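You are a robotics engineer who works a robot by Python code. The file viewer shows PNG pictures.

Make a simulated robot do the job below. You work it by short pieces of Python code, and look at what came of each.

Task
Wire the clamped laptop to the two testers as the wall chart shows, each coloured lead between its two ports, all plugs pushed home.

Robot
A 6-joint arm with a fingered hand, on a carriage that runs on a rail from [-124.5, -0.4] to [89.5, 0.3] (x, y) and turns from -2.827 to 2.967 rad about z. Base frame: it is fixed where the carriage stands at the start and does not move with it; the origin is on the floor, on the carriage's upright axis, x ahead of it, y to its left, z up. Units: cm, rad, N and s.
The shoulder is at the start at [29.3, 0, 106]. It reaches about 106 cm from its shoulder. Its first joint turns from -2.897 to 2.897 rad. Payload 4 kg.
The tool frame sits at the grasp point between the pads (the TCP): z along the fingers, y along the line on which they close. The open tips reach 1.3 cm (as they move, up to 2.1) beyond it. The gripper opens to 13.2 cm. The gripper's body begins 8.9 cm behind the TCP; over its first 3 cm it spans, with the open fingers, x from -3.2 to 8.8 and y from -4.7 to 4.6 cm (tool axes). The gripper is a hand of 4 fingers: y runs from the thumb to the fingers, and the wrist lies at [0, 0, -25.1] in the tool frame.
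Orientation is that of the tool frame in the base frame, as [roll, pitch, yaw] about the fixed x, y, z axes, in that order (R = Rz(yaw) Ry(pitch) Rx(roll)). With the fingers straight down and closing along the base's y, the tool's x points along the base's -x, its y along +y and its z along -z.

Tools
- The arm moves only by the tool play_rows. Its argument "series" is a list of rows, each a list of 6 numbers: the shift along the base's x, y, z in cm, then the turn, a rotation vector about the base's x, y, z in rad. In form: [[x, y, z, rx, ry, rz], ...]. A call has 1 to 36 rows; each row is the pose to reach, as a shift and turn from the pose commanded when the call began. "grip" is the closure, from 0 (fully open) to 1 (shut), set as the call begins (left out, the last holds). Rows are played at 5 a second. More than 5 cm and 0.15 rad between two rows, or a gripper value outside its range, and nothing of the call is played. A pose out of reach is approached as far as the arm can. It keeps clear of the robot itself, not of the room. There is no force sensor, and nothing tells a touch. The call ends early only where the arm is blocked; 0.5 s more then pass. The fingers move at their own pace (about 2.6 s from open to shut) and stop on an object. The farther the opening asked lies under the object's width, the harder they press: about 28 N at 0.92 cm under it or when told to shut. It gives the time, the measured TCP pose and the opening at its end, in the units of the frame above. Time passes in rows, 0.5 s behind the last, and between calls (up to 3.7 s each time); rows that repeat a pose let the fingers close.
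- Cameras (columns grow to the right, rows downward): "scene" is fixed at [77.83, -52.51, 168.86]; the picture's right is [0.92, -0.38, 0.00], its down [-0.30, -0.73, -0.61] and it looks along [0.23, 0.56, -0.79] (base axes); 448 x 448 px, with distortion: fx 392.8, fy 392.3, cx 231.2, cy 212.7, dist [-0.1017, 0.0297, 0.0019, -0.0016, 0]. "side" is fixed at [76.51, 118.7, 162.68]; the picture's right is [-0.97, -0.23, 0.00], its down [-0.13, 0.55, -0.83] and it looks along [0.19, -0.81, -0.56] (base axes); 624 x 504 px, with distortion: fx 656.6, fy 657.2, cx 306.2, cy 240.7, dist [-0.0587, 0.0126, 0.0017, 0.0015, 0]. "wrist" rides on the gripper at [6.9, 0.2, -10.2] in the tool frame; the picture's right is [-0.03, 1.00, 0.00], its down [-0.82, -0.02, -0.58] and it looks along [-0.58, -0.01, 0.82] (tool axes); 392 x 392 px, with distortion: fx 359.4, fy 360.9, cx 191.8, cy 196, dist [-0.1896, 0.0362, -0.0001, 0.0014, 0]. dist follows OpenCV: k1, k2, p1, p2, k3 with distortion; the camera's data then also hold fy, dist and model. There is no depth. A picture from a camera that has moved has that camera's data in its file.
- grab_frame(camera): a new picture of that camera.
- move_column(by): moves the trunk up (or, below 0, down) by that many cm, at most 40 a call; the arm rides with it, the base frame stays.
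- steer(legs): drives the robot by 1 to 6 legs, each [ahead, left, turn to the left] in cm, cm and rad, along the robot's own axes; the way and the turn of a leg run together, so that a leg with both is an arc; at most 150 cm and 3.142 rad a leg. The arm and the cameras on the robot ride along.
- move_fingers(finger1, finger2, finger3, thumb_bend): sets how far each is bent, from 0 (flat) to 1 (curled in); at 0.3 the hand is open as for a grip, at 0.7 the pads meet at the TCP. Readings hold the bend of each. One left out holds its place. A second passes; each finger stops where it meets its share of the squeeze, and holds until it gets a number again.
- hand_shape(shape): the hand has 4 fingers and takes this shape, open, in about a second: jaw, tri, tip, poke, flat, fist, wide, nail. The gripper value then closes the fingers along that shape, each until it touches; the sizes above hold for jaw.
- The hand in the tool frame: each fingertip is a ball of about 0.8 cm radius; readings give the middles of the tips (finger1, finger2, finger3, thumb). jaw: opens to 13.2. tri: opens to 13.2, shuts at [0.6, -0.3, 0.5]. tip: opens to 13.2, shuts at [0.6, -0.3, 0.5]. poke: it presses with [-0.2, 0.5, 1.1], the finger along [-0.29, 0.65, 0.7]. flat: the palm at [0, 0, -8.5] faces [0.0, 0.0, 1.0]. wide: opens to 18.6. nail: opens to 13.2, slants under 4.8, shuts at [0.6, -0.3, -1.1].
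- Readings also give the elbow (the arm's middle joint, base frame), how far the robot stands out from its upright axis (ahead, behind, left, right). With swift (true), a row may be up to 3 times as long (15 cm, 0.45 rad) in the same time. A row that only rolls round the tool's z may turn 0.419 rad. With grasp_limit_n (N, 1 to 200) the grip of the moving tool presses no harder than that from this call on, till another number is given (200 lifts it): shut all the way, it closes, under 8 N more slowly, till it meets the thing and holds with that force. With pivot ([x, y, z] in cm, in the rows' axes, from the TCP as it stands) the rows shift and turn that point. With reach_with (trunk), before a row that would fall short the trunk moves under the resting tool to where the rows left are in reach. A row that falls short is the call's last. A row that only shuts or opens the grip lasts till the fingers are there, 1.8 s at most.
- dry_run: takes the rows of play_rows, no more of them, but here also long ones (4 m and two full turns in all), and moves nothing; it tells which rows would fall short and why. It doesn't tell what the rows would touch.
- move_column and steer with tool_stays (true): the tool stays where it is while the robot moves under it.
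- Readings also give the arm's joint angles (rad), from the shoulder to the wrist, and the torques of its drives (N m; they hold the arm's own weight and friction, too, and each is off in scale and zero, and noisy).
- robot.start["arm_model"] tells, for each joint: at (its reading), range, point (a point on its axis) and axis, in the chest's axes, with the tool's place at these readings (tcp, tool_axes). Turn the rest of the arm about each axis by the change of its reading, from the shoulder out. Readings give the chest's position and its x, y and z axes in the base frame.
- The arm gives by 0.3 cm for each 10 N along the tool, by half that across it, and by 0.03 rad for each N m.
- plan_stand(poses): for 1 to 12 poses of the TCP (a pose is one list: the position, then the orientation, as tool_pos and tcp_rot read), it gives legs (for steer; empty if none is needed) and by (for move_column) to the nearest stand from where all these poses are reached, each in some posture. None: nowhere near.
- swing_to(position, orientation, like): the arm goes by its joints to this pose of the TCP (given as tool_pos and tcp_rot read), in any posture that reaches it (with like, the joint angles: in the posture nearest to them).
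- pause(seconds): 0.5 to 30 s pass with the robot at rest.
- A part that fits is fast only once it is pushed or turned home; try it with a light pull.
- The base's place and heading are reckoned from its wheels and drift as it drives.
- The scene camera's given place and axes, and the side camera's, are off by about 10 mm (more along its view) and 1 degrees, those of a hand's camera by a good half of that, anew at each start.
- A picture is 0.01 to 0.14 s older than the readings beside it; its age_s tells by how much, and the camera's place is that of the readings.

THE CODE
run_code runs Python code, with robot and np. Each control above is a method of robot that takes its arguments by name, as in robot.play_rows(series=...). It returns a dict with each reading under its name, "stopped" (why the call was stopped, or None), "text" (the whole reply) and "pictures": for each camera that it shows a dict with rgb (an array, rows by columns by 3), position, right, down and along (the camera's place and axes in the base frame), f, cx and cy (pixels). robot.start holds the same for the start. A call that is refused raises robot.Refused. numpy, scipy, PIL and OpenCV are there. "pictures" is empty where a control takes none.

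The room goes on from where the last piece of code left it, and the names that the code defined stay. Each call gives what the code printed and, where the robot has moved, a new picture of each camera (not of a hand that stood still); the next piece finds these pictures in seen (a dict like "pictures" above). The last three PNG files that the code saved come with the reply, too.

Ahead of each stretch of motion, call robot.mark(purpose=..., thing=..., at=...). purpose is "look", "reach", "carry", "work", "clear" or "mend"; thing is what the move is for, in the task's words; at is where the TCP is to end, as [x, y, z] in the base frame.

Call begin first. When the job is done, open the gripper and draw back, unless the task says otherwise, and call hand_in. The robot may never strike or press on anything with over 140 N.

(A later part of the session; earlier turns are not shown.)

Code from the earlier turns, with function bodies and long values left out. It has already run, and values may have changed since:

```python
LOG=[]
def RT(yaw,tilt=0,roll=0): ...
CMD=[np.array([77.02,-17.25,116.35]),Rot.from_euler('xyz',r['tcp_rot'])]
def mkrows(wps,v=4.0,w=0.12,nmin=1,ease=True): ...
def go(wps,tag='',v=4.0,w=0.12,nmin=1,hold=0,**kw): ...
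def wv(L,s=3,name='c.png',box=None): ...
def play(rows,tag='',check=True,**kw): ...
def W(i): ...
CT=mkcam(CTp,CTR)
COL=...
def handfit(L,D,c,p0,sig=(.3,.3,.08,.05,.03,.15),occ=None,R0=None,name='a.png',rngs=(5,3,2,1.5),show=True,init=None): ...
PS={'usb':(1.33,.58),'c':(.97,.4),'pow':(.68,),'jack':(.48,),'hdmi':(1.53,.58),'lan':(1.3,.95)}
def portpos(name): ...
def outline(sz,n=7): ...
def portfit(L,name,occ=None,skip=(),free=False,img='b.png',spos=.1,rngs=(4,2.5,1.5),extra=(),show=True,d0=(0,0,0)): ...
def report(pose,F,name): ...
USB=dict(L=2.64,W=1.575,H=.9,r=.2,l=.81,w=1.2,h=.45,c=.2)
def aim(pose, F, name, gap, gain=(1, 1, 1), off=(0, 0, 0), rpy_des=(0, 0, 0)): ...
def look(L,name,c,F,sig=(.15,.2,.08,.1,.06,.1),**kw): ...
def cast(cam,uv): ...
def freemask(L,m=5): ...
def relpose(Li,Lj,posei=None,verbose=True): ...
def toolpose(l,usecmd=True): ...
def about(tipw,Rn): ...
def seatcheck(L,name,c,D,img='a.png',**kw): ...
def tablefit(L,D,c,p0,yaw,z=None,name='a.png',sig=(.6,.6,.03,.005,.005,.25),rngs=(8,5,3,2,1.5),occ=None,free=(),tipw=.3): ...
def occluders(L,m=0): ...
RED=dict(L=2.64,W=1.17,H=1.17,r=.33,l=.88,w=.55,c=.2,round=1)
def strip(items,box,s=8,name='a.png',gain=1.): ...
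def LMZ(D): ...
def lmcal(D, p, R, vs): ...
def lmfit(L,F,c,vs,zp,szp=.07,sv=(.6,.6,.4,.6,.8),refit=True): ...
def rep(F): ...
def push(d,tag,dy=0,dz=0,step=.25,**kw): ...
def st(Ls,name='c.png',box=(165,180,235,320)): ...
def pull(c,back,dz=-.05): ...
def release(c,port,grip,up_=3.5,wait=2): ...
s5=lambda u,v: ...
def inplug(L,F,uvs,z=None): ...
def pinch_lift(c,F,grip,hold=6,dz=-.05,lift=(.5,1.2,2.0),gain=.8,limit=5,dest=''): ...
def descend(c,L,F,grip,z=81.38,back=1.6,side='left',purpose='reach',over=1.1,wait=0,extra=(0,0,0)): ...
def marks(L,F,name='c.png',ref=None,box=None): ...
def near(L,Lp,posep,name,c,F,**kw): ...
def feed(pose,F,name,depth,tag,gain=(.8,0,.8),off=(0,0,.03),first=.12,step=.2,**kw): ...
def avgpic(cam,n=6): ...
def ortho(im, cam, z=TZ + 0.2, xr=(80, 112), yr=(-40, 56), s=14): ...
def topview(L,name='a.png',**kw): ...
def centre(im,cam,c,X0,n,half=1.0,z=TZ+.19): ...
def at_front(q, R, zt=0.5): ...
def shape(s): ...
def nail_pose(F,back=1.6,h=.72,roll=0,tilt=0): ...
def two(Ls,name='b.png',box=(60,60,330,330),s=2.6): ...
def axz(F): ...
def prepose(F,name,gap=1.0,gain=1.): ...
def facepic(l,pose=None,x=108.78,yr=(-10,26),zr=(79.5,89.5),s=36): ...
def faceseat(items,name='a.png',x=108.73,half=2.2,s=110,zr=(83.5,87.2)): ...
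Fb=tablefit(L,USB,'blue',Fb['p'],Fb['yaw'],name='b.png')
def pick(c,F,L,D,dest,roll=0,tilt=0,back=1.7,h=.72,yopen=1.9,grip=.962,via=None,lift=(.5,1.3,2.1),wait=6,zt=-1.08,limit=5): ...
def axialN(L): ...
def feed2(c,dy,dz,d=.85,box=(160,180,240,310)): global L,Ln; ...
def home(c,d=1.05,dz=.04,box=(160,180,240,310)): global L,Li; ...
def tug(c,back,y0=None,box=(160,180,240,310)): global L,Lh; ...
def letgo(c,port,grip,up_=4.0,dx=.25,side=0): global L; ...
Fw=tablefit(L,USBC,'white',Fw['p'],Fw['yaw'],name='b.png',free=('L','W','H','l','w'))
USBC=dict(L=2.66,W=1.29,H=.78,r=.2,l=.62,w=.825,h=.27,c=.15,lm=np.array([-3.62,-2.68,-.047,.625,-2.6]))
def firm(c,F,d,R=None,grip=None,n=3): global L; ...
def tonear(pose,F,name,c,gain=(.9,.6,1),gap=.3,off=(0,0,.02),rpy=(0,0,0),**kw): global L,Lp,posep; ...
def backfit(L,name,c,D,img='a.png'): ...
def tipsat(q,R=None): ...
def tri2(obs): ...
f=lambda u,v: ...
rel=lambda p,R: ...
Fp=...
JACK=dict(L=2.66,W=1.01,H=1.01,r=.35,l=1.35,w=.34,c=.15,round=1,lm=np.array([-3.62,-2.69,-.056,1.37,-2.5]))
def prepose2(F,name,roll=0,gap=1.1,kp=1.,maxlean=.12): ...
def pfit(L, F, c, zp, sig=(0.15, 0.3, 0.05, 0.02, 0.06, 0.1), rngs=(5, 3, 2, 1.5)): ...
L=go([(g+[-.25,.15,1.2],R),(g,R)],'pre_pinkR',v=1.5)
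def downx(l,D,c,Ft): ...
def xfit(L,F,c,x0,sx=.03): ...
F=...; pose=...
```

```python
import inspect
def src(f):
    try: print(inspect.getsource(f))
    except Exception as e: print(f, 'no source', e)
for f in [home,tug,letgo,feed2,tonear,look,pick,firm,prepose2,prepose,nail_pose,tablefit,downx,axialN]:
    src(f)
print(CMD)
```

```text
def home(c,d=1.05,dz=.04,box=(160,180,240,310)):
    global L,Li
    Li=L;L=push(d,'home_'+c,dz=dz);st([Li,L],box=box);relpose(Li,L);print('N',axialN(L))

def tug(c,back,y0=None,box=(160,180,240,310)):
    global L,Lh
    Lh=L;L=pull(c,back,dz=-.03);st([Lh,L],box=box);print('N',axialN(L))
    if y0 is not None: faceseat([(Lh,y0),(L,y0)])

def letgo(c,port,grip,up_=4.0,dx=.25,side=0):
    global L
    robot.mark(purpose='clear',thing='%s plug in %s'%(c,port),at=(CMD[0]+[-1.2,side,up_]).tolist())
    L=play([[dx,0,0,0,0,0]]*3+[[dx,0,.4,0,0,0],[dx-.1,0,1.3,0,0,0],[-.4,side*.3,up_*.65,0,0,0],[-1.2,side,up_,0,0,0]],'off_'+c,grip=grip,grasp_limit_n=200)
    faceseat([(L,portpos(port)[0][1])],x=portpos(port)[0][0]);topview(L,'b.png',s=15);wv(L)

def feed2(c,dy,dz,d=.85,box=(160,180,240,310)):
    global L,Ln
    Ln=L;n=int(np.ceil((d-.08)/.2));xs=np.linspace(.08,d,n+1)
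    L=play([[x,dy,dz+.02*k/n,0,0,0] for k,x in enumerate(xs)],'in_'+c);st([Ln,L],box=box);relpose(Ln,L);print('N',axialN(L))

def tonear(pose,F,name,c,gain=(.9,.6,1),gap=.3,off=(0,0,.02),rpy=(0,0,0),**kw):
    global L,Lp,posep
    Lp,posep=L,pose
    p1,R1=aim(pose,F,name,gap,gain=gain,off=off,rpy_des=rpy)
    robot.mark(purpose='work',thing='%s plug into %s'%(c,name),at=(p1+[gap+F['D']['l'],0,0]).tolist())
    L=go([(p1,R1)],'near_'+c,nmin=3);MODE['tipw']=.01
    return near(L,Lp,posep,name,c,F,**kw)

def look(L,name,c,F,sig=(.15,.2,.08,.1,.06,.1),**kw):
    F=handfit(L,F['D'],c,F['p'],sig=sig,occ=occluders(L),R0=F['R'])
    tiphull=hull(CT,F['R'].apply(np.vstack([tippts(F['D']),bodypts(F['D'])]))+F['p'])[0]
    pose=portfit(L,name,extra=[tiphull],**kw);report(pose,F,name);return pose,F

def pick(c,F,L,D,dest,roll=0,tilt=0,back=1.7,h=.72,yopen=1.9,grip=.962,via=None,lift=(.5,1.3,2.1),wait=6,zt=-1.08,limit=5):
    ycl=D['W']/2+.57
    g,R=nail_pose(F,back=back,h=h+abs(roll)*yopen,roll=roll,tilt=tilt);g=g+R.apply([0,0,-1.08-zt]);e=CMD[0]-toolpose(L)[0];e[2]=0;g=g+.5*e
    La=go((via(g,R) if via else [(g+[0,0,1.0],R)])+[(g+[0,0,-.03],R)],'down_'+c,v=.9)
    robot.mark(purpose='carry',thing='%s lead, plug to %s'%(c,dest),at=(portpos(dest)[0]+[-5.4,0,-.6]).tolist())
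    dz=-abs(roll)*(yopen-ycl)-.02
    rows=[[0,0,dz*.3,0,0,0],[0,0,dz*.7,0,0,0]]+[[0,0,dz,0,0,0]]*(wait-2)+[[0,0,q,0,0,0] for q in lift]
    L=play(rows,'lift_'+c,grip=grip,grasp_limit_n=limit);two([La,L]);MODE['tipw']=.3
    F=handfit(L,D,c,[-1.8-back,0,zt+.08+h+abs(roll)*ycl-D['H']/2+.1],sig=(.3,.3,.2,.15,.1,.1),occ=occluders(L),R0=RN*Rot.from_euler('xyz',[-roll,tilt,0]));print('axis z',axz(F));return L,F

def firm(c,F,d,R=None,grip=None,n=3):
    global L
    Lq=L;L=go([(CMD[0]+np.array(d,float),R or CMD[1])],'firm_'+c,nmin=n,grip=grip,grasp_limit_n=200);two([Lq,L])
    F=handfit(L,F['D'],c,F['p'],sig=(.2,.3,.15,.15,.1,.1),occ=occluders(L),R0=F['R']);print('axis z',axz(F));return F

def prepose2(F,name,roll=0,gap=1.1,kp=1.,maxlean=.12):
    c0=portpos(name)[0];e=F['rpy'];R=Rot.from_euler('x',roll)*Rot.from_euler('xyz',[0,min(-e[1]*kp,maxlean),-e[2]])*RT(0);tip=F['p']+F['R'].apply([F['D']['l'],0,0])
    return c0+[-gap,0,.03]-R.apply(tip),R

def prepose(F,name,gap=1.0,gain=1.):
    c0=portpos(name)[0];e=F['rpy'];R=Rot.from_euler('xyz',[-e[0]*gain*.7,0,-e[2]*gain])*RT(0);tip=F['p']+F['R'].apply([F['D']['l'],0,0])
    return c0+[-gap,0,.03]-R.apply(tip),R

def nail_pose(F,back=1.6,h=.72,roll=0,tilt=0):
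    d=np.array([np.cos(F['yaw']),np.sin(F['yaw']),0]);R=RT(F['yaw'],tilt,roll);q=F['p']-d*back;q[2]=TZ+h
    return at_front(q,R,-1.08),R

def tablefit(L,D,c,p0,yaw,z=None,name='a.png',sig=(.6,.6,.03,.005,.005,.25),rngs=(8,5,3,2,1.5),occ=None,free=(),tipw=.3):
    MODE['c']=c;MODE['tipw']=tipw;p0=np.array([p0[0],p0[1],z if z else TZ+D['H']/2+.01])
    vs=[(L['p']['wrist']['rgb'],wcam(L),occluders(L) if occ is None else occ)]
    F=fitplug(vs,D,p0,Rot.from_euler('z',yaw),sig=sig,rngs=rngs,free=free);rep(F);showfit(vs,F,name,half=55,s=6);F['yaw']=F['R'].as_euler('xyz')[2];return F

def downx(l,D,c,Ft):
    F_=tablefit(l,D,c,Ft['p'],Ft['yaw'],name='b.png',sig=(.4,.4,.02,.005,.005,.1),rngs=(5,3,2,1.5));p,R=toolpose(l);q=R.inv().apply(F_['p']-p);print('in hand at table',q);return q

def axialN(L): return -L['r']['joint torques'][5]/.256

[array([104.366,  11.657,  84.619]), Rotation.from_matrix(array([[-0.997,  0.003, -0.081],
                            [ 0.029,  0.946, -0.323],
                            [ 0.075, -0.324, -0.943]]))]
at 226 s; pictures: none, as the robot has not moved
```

```python
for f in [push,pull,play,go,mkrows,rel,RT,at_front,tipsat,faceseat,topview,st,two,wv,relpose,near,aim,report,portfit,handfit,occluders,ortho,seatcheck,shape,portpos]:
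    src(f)
print(USB,RED,USBC,JACK,sep='\n')
print(PS if 'PS' in globals() else None)
print(COL)
wv(L)
```

```text
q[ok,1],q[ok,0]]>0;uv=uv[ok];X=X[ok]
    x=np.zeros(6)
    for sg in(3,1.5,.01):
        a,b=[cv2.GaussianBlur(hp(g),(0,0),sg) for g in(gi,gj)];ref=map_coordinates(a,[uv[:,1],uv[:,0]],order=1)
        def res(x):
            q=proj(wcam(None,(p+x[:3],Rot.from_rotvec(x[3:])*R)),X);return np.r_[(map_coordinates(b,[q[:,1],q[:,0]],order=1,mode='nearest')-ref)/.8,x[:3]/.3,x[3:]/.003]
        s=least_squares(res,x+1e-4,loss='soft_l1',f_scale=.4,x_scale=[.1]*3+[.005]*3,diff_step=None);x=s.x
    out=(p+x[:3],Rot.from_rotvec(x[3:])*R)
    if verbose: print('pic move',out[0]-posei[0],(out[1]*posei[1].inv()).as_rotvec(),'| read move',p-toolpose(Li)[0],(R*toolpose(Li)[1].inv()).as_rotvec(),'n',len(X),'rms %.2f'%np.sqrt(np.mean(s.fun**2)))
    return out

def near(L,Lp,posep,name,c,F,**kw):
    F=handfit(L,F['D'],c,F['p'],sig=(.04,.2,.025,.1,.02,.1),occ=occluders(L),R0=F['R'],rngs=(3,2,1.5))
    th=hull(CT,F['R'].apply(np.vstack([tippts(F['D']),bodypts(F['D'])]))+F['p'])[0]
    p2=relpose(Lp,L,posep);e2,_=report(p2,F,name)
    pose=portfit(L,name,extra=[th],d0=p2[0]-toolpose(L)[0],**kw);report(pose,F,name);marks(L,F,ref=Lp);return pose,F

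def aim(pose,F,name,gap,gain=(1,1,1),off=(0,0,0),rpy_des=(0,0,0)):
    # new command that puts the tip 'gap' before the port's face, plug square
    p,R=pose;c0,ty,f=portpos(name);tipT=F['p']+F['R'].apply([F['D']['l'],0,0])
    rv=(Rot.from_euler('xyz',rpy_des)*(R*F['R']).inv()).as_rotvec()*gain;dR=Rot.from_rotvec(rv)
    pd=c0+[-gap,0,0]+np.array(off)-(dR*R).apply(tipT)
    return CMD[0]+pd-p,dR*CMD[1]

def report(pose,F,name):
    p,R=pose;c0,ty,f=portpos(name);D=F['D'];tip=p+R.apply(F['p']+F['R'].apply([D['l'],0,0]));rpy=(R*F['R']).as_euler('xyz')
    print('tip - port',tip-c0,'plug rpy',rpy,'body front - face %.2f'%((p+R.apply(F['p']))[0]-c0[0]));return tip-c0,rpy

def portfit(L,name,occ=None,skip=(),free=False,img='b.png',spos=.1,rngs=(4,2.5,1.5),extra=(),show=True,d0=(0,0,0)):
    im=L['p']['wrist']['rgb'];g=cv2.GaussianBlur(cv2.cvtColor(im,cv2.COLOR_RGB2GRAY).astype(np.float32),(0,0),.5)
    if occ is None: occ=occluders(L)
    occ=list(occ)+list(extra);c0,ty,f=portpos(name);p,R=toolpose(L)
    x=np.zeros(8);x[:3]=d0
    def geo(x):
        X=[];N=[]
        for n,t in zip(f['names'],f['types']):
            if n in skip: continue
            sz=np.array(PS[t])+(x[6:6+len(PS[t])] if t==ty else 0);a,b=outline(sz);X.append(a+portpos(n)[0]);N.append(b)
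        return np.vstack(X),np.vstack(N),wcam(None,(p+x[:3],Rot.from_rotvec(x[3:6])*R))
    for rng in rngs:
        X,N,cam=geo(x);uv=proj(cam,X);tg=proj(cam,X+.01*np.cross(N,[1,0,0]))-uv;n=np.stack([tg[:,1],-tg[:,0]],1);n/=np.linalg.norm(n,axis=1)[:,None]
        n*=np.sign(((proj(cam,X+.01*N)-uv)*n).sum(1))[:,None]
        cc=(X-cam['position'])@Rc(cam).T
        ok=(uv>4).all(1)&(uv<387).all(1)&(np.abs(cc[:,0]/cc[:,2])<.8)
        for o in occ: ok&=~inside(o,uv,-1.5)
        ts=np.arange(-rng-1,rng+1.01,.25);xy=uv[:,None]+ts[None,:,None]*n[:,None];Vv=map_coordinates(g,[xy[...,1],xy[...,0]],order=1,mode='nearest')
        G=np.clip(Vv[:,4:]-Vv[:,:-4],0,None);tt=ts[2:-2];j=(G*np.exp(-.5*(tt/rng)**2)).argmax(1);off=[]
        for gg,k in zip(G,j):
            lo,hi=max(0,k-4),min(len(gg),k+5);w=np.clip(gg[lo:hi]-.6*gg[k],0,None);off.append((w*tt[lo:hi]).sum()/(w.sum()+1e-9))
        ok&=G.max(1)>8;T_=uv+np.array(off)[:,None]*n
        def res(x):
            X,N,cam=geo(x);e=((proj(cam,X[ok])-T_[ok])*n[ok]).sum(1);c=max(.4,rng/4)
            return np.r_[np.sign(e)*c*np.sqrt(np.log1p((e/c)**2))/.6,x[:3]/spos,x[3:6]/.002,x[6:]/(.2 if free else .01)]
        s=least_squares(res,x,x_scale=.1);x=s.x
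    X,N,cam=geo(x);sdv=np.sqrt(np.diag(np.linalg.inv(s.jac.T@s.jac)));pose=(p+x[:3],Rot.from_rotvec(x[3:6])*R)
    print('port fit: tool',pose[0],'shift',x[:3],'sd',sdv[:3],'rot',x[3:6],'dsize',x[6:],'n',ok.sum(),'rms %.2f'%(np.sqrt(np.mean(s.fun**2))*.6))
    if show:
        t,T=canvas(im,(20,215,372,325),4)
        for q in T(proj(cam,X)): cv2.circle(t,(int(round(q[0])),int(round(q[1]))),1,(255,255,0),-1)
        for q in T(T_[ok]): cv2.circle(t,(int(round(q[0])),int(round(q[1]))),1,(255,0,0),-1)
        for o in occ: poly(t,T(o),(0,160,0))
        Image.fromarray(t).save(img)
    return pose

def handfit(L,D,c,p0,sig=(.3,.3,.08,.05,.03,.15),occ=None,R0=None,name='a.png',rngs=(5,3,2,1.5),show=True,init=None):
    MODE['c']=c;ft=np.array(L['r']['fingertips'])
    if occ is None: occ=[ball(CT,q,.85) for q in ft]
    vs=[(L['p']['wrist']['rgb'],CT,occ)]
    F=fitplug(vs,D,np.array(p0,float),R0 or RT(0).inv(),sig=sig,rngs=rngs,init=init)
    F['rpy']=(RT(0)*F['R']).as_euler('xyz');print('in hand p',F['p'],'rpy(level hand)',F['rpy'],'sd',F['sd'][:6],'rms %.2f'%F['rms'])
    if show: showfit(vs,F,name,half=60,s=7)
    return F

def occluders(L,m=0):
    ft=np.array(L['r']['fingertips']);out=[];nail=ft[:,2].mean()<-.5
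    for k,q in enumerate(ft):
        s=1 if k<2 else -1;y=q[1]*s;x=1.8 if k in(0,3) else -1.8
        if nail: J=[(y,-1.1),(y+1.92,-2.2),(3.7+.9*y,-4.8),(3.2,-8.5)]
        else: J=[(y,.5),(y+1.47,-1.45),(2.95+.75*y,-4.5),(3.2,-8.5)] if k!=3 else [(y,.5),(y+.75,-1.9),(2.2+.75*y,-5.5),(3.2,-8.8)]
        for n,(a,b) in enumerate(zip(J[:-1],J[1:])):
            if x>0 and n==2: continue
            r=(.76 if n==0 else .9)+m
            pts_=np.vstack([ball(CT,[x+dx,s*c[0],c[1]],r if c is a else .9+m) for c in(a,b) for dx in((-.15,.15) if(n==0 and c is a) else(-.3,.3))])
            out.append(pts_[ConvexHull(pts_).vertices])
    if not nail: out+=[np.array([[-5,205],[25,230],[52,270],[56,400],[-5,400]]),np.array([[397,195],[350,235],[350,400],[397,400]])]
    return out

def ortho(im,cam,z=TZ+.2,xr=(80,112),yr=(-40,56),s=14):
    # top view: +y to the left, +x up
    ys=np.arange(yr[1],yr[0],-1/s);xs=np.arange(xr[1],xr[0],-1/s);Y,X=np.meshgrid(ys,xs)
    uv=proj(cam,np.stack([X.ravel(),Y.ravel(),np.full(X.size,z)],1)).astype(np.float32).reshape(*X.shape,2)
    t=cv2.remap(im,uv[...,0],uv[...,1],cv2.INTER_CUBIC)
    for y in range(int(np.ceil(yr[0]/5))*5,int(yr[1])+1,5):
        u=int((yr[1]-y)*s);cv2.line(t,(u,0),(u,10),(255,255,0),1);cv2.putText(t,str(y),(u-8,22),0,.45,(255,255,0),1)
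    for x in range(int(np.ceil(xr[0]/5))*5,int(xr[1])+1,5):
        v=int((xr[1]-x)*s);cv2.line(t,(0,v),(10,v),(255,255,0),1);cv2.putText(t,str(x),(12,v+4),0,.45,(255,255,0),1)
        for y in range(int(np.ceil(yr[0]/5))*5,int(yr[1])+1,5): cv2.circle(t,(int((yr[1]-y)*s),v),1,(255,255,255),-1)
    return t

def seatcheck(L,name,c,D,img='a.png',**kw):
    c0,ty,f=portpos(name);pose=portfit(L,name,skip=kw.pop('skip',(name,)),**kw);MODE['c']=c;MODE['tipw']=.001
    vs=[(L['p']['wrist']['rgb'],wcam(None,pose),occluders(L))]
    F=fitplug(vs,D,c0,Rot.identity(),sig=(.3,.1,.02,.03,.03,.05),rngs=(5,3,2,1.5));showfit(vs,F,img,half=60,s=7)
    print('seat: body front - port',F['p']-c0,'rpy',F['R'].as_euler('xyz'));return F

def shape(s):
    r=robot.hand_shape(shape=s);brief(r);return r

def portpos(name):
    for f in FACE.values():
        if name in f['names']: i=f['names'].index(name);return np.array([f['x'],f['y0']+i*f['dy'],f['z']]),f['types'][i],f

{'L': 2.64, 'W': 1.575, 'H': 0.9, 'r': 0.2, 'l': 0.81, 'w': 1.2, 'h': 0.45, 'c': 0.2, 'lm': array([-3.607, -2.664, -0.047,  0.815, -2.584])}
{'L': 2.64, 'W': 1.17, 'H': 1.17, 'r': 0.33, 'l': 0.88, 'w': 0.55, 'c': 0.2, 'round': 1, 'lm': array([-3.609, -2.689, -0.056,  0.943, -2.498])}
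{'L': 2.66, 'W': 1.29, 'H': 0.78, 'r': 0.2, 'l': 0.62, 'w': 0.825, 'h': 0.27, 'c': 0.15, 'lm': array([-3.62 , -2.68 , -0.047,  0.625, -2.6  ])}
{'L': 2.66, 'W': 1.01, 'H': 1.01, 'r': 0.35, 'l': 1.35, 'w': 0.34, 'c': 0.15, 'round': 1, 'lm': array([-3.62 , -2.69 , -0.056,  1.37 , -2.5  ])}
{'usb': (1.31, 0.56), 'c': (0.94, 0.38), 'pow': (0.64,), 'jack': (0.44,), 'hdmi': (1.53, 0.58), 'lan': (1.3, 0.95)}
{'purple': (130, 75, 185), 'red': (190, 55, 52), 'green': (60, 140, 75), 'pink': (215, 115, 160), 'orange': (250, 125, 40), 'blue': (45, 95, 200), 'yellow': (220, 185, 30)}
at 226 s; pictures: c.png
```

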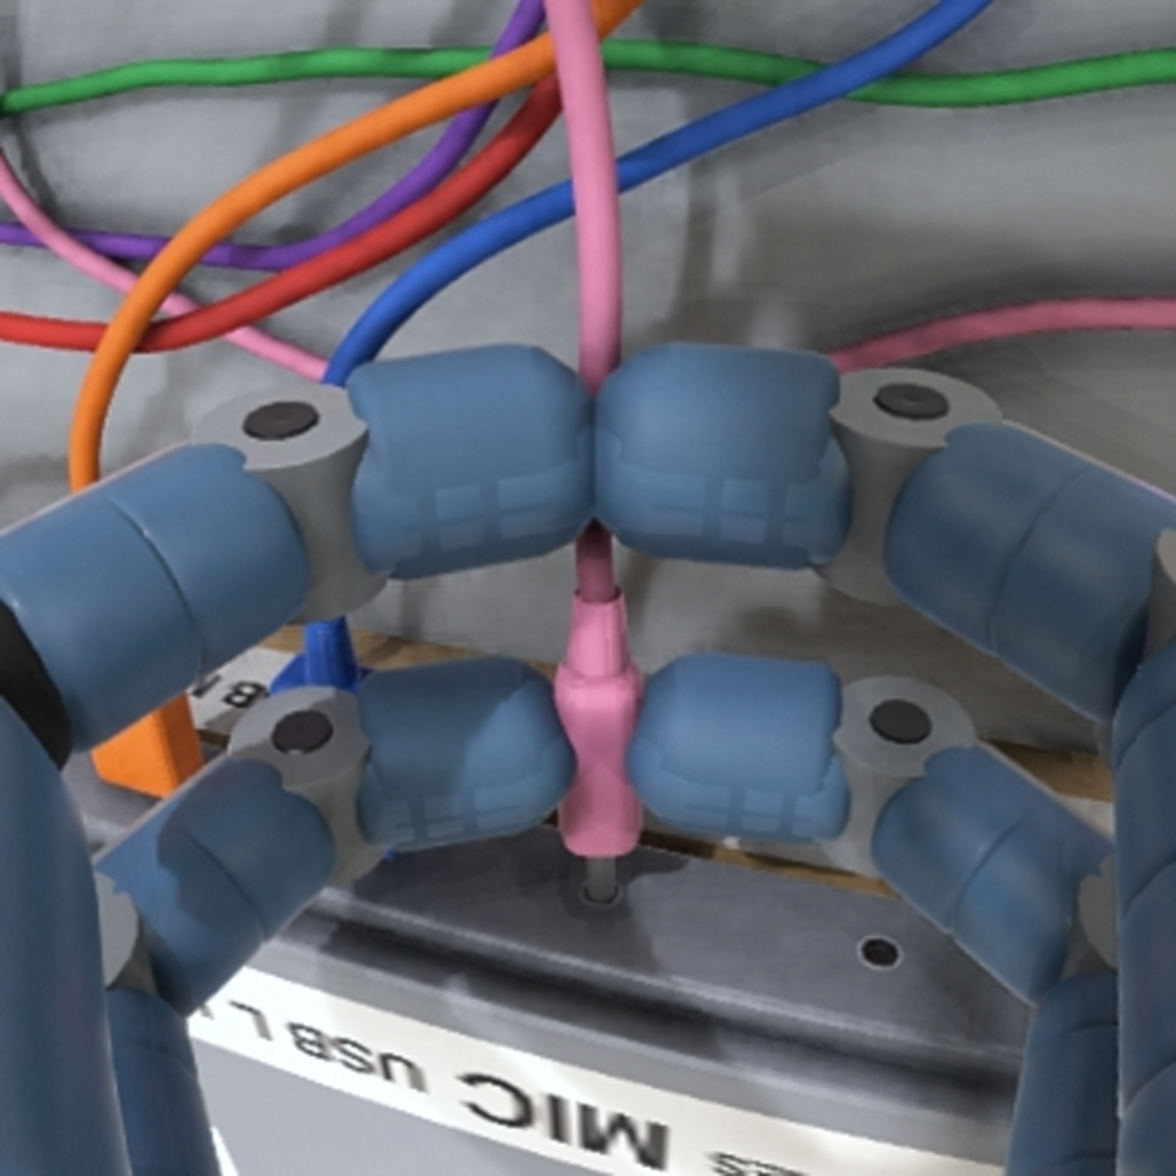

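```python
robot.mark(purpose='work',thing='pink plug into MIC',at=(CMD[0]+[1.45,0,0]).tolist())
home('pink',1.45,box=(160,195,240,325))
```

```text
{'stopped': None, 'time': 228.0, 'tool_pos': [105.26, 11.61, 84.54], 'tcp_rot': [-2.808, -0.073, 3.116], 'width': 0.01, 'bend': [0.75, 0.74, 0.74, 0.84], 'fingertips': [[1.75, 0.63, -0.99], [-1.81, 1.1, -1.1], [-1.84, -0.99, -1.08], [1.91, -0.61, -1.04]], 'joint angles': [-0.346, 0.737, 0.0, 1.716, -0.361, 0.915, -0.958], 'joint torques': [1.35, -23.86, -0.17, -20.56, -1.68, -2.63, 0.05]}
cmd [105.816  11.657  84.659] meas-cmd [-0.556 -0.047 -0.119] [-0.003, -0.002, 0.004] log 105
pic move [ 1.193 -0.181 -0.157] [ 0.019 -0.007  0.033] | read move [ 0.984 -0.035 -0.087] [-0.002  0.004  0.001] n 1910 rms 1.02
N 10.2734375
at 228 s; pictures: scene, wrist, side, c.png
```

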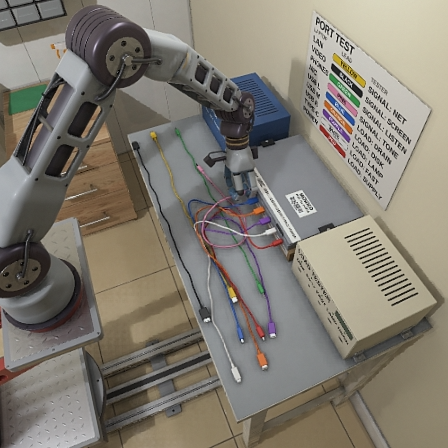

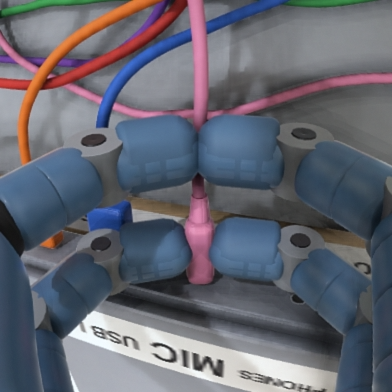

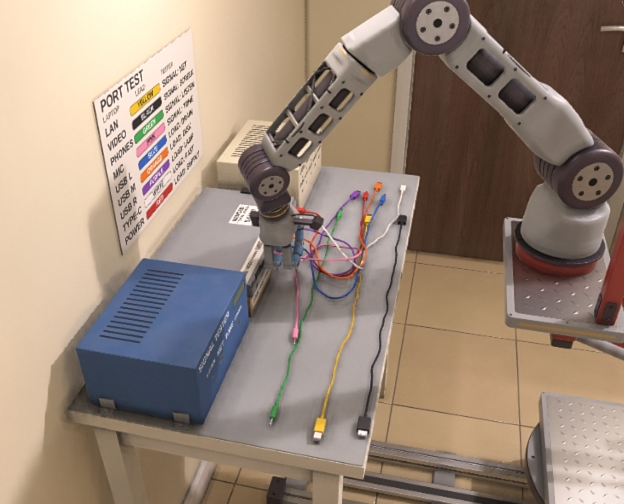

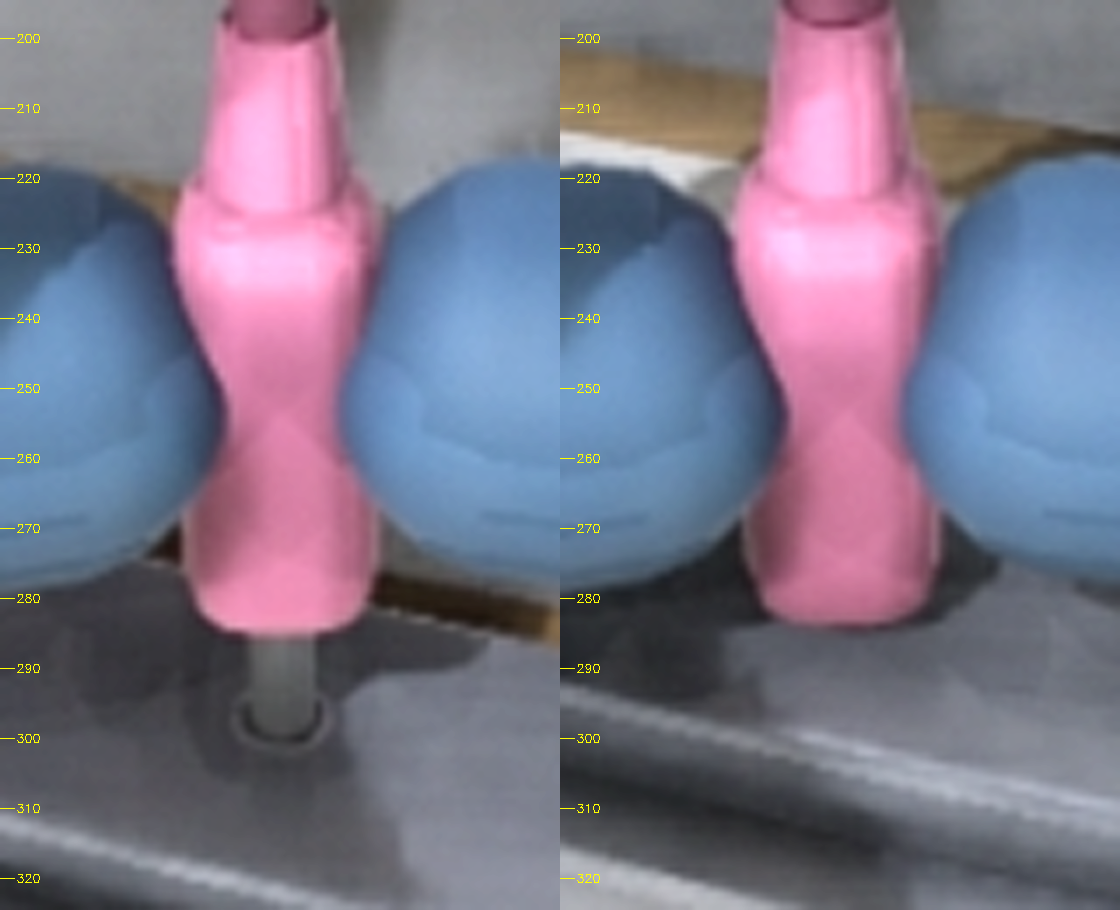

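```python
faceseat([(104,11.95),(105,11.95)])
print(toolpose(LOG[104])[0],toolpose(L)[0])
for i in (103,104,105): print(LOG[i]['r']['joint torques'],LOG[i]['r']['tool_pos'],LOG[i]['cmd'][0])
Fq=handfit(L,JACK,'pink',F['p'] if isinstance(F,dict) else [-3.5,0,-.8],sig=(.2,.2,.03,.1,.02,.1),occ=occluders(L),R0=F['R'],name='b.png');report(toolpose(L),Fq,'MIC')
```

```text
[104.195  11.798  84.597] [105.179  11.763  84.51 ]
[-0.01, -21.58, -0.18, -9.35, -0.2, 0.21, -0.07] [103.36, 11.68, 84.65] [103.466  11.627  84.559]
[0.34, -21.93, -0.24, -12.11, -0.55, -0.6, -0.06] [104.11, 11.71, 84.63] [104.366  11.657  84.619]
[1.35, -23.86, -0.17, -20.56, -1.68, -2.63, 0.05] [105.26, 11.61, 84.54] [105.816  11.657  84.659]
in hand p [-3.5    0.013 -1.025] rpy(level hand) [ 0.007 -0.083  0.019] sd [0.04  0.036 0.029 0.091 0.02  0.024] rms 0.10
tip - port [ 1.367  0.097 -0.025] plug rpy [-0.324  0.001  0.02 ] body front - face 0.02
at 228 s; pictures: a.png, b.png
```

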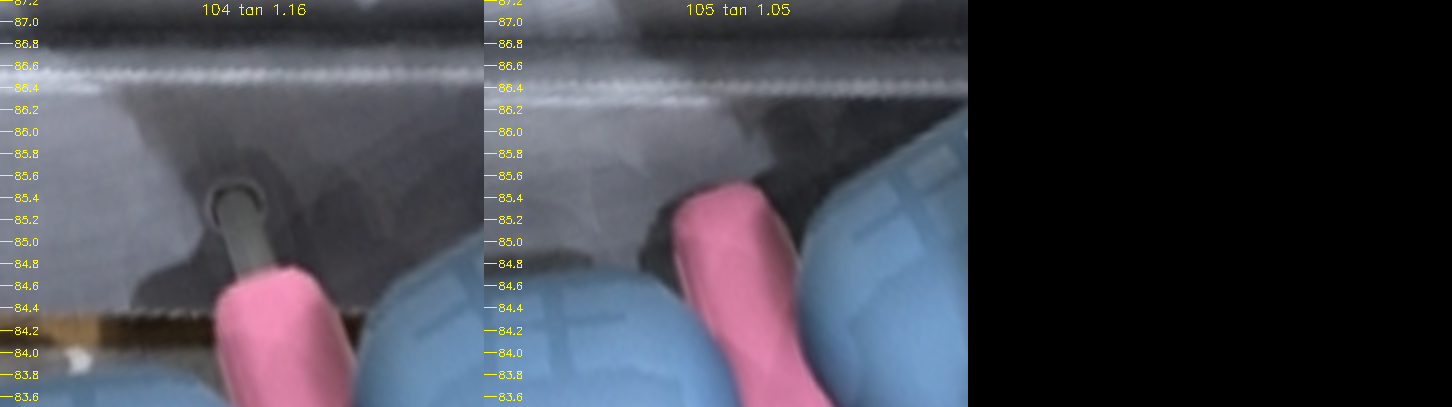

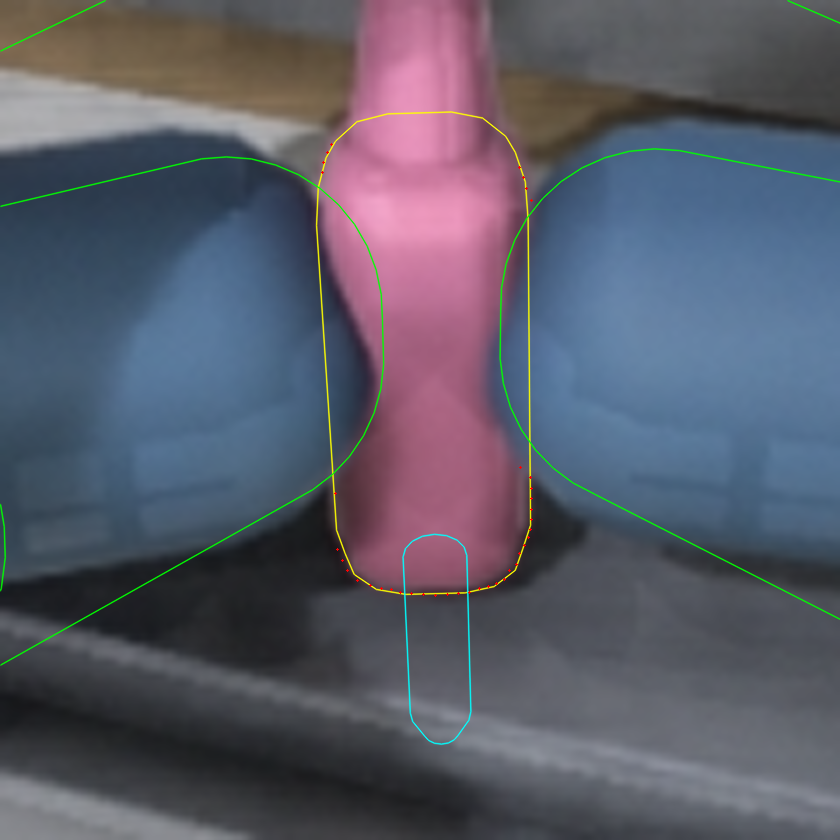

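```python
home('pink',.3,dz=0.03,box=(160,195,240,325));faceseat([(105,11.95),(L,11.95)])
```

```text
{'stopped': None, 'time': 229.1, 'tool_pos': [105.31, 11.68, 84.68], 'tcp_rot': [-2.812, -0.076, 3.118], 'width': 0.01, 'bend': [0.75, 0.73, 0.74, 0.84], 'fingertips': [[1.75, 0.63, -0.99], [-1.81, 1.1, -1.1], [-1.84, -0.99, -1.08], [1.91, -0.61, -1.04]], 'joint angles': [-0.342, 0.738, 0.0, 1.71, -0.354, 0.918, -0.969], 'joint torques': [4.47, -26.36, -0.06, -24.41, -2.63, -3.49, 0.13]}
cmd [106.116  11.657  84.689] meas-cmd [-0.806  0.023 -0.009] [0.001, 0.001, 0.005] log 106
pic move [ 0.117 -0.033  0.012] [0.001 0.002 0.001] | read move [ 0.098 -0.029  0.089] [0.005 0.004 0.   ] n 2304 rms 0.44
N 13.6328125
at 229 s; pictures: scene, wrist, side, c.png, a.png
```

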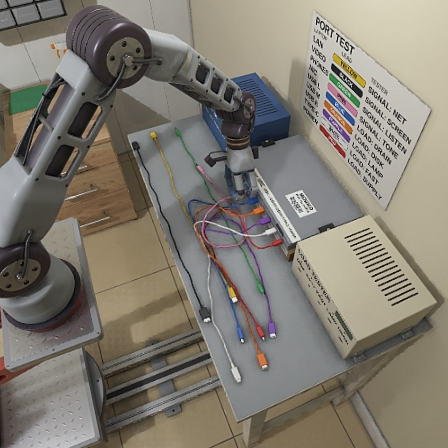

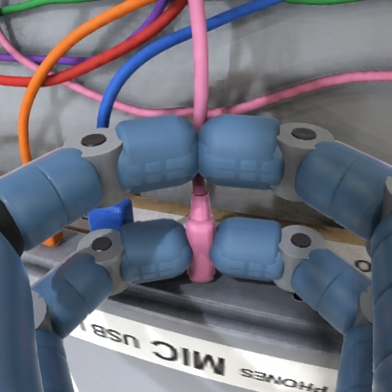

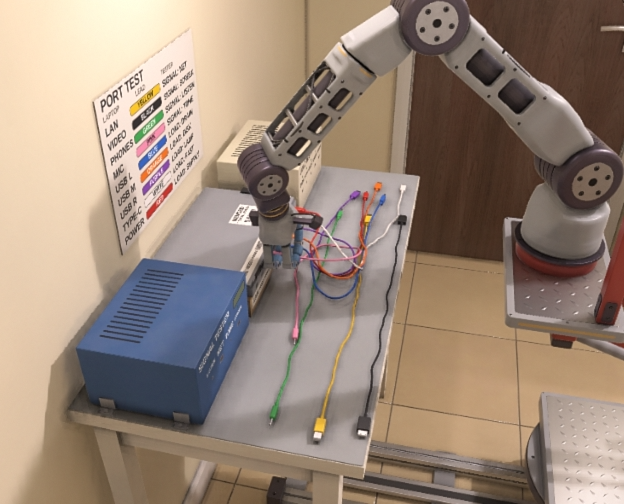

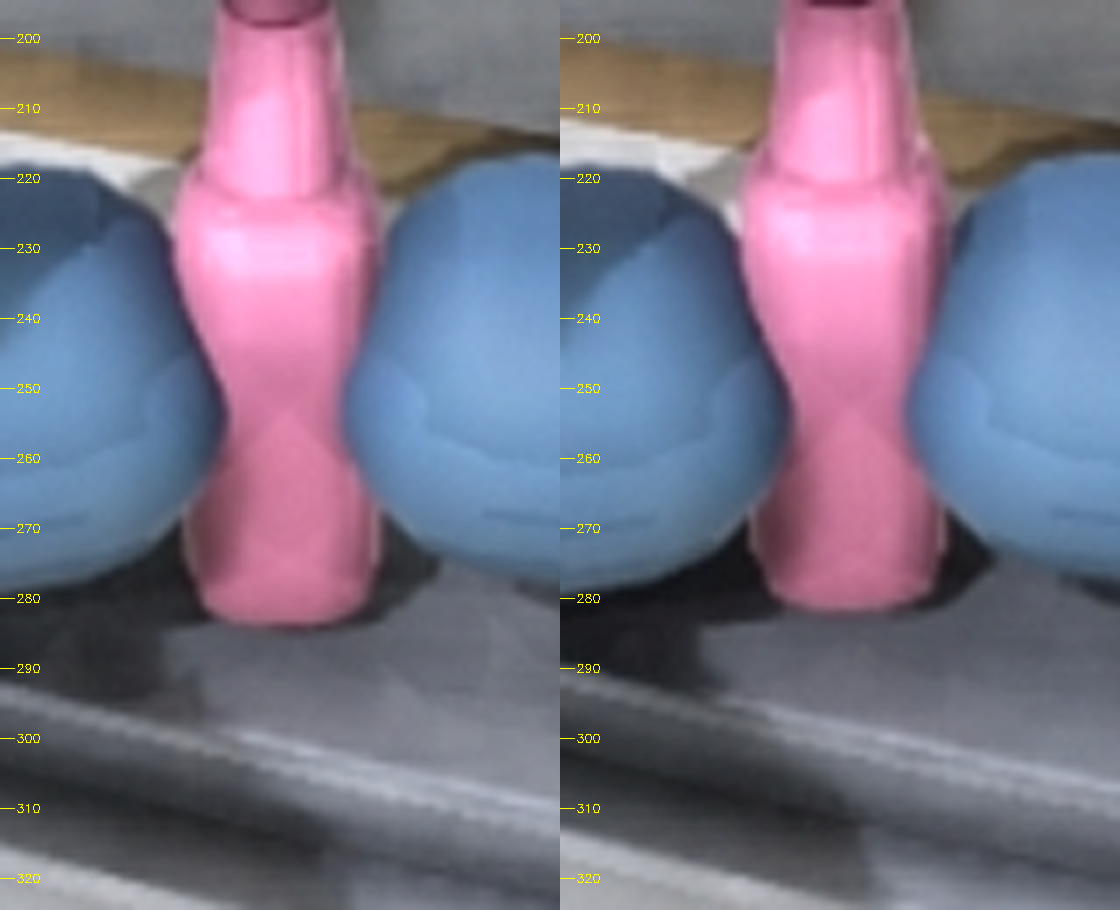

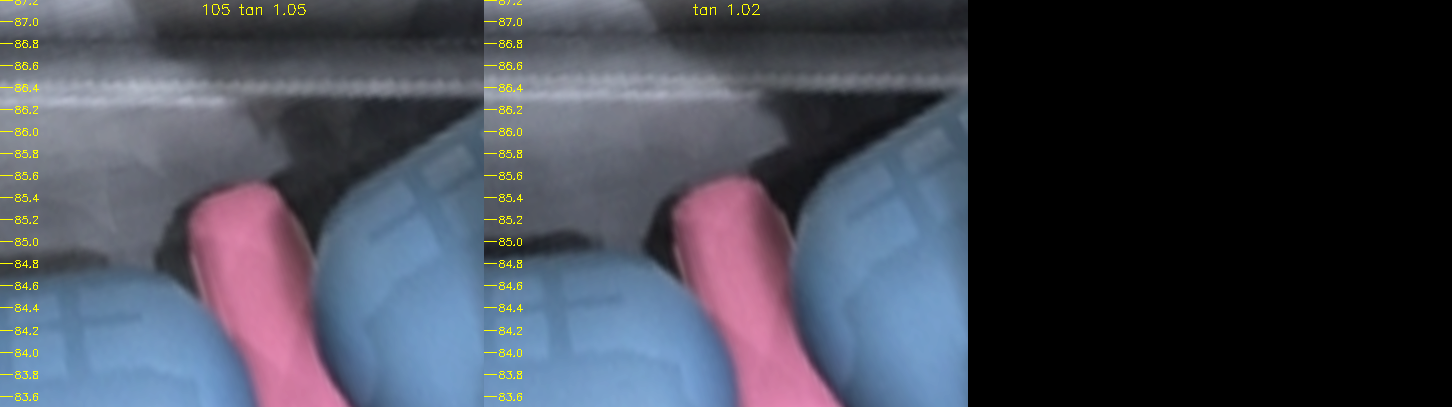

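```python
tug('pink',1.02,11.95,box=(160,195,240,325))
```

```text
{'stopped': None, 'time': 230.1, 'tool_pos': [105.22, 11.6, 84.74], 'tcp_rot': [-2.815, -0.071, 3.117], 'width': 0.01, 'bend': [0.75, 0.73, 0.74, 0.84], 'fingertips': [[1.75, 0.63, -0.99], [-1.81, 1.1, -1.1], [-1.84, -0.99, -1.08], [1.91, -0.61, -1.04]], 'joint angles': [-0.342, 0.73, 0.0, 1.723, -0.356, 0.906, -0.963], 'joint torques': [-0.19, -22.04, -0.15, -8.17, 0.04, 0.73, 0.05]}
cmd [105.096  11.657  84.659] meas-cmd [ 0.124 -0.057  0.081] [0.004, -0.004, 0.004] log 107
N -2.8515625
at 230 s; pictures: scene, wrist, side, c.png, a.png
```

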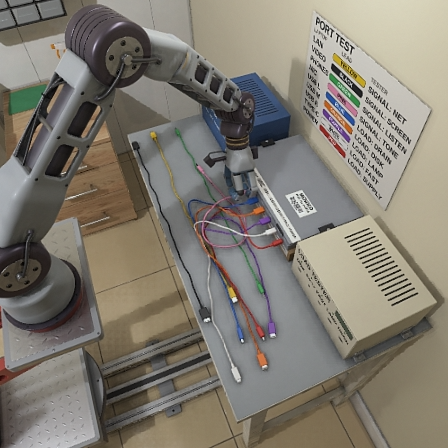

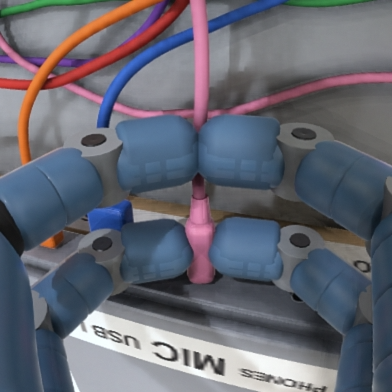

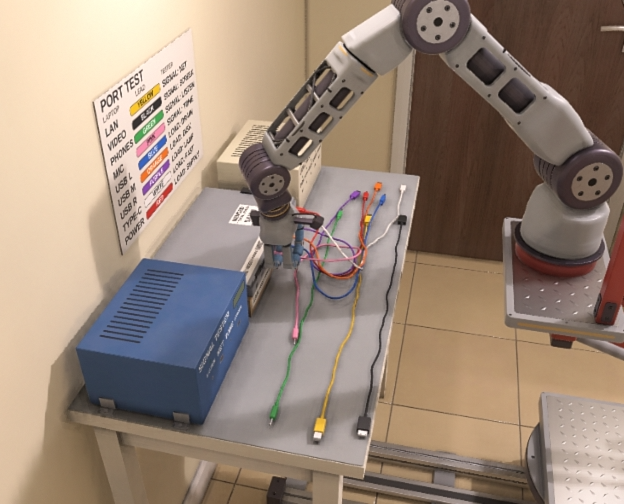

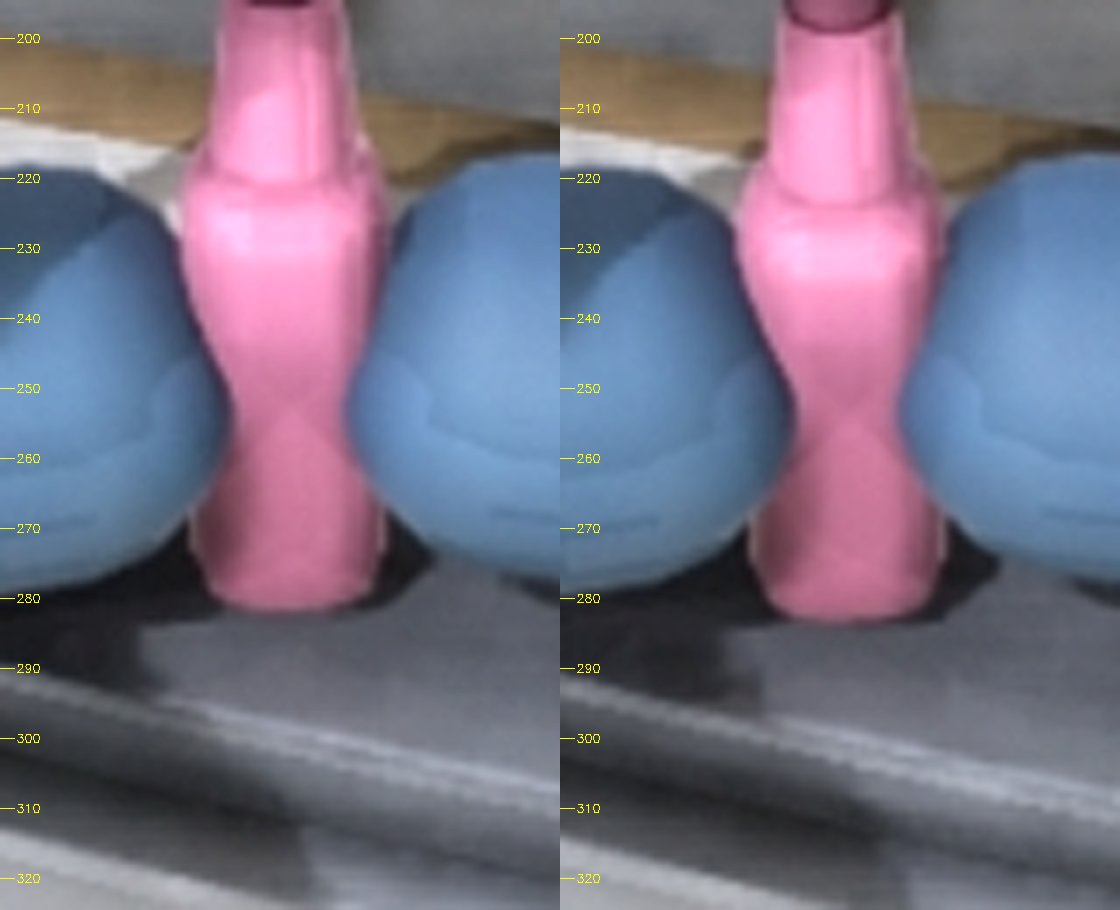

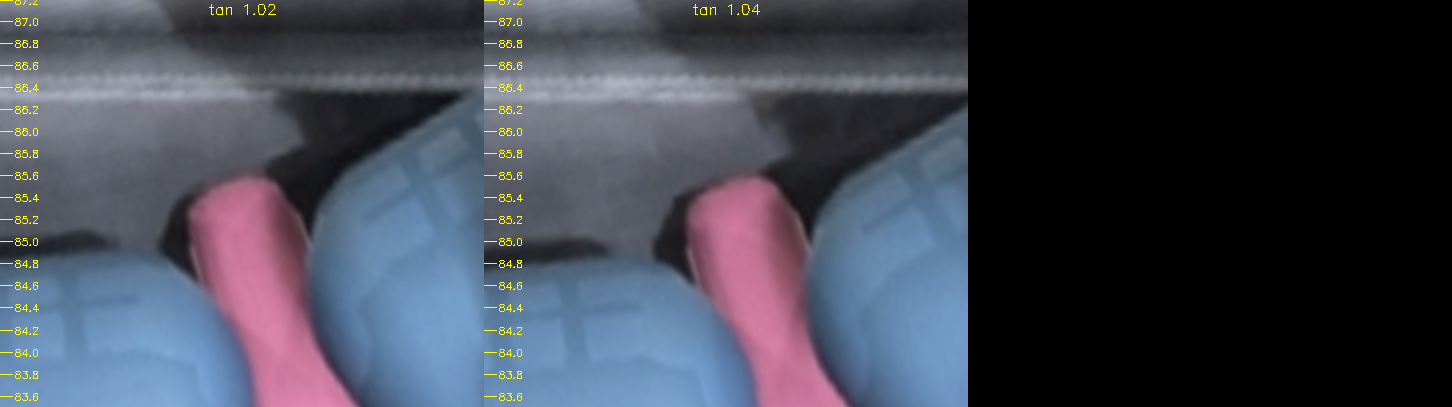

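```python
letgo('pink','MIC',.865,dx=.15,side=1.2)
```

```text
{'stopped': None, 'time': 232.0, 'tool_pos': [103.83, 12.84, 88.8], 'tcp_rot': [-2.814, -0.069, 3.115], 'width': 1.87, 'bend': [0.71, 0.7, 0.7, 0.55], 'fingertips': [[1.76, 1.63, -1.06], [-1.82, 1.74, -1.13], [-1.77, -1.79, -1.09], [1.91, -1.67, -1.12]], 'joint angles': [-0.37, 0.651, 0.0, 1.742, -0.333, 0.969, -0.967], 'joint torques': [-0.31, -20.89, -0.38, -10.42, -0.05, 0.3, -0.06]}
cmd [103.896  12.857  88.659] meas-cmd [-0.066 -0.017  0.141] [0.003, -0.006, 0.002] log 108
at 232 s; pictures: scene, wrist, side, a.png, b.png, c.png
```

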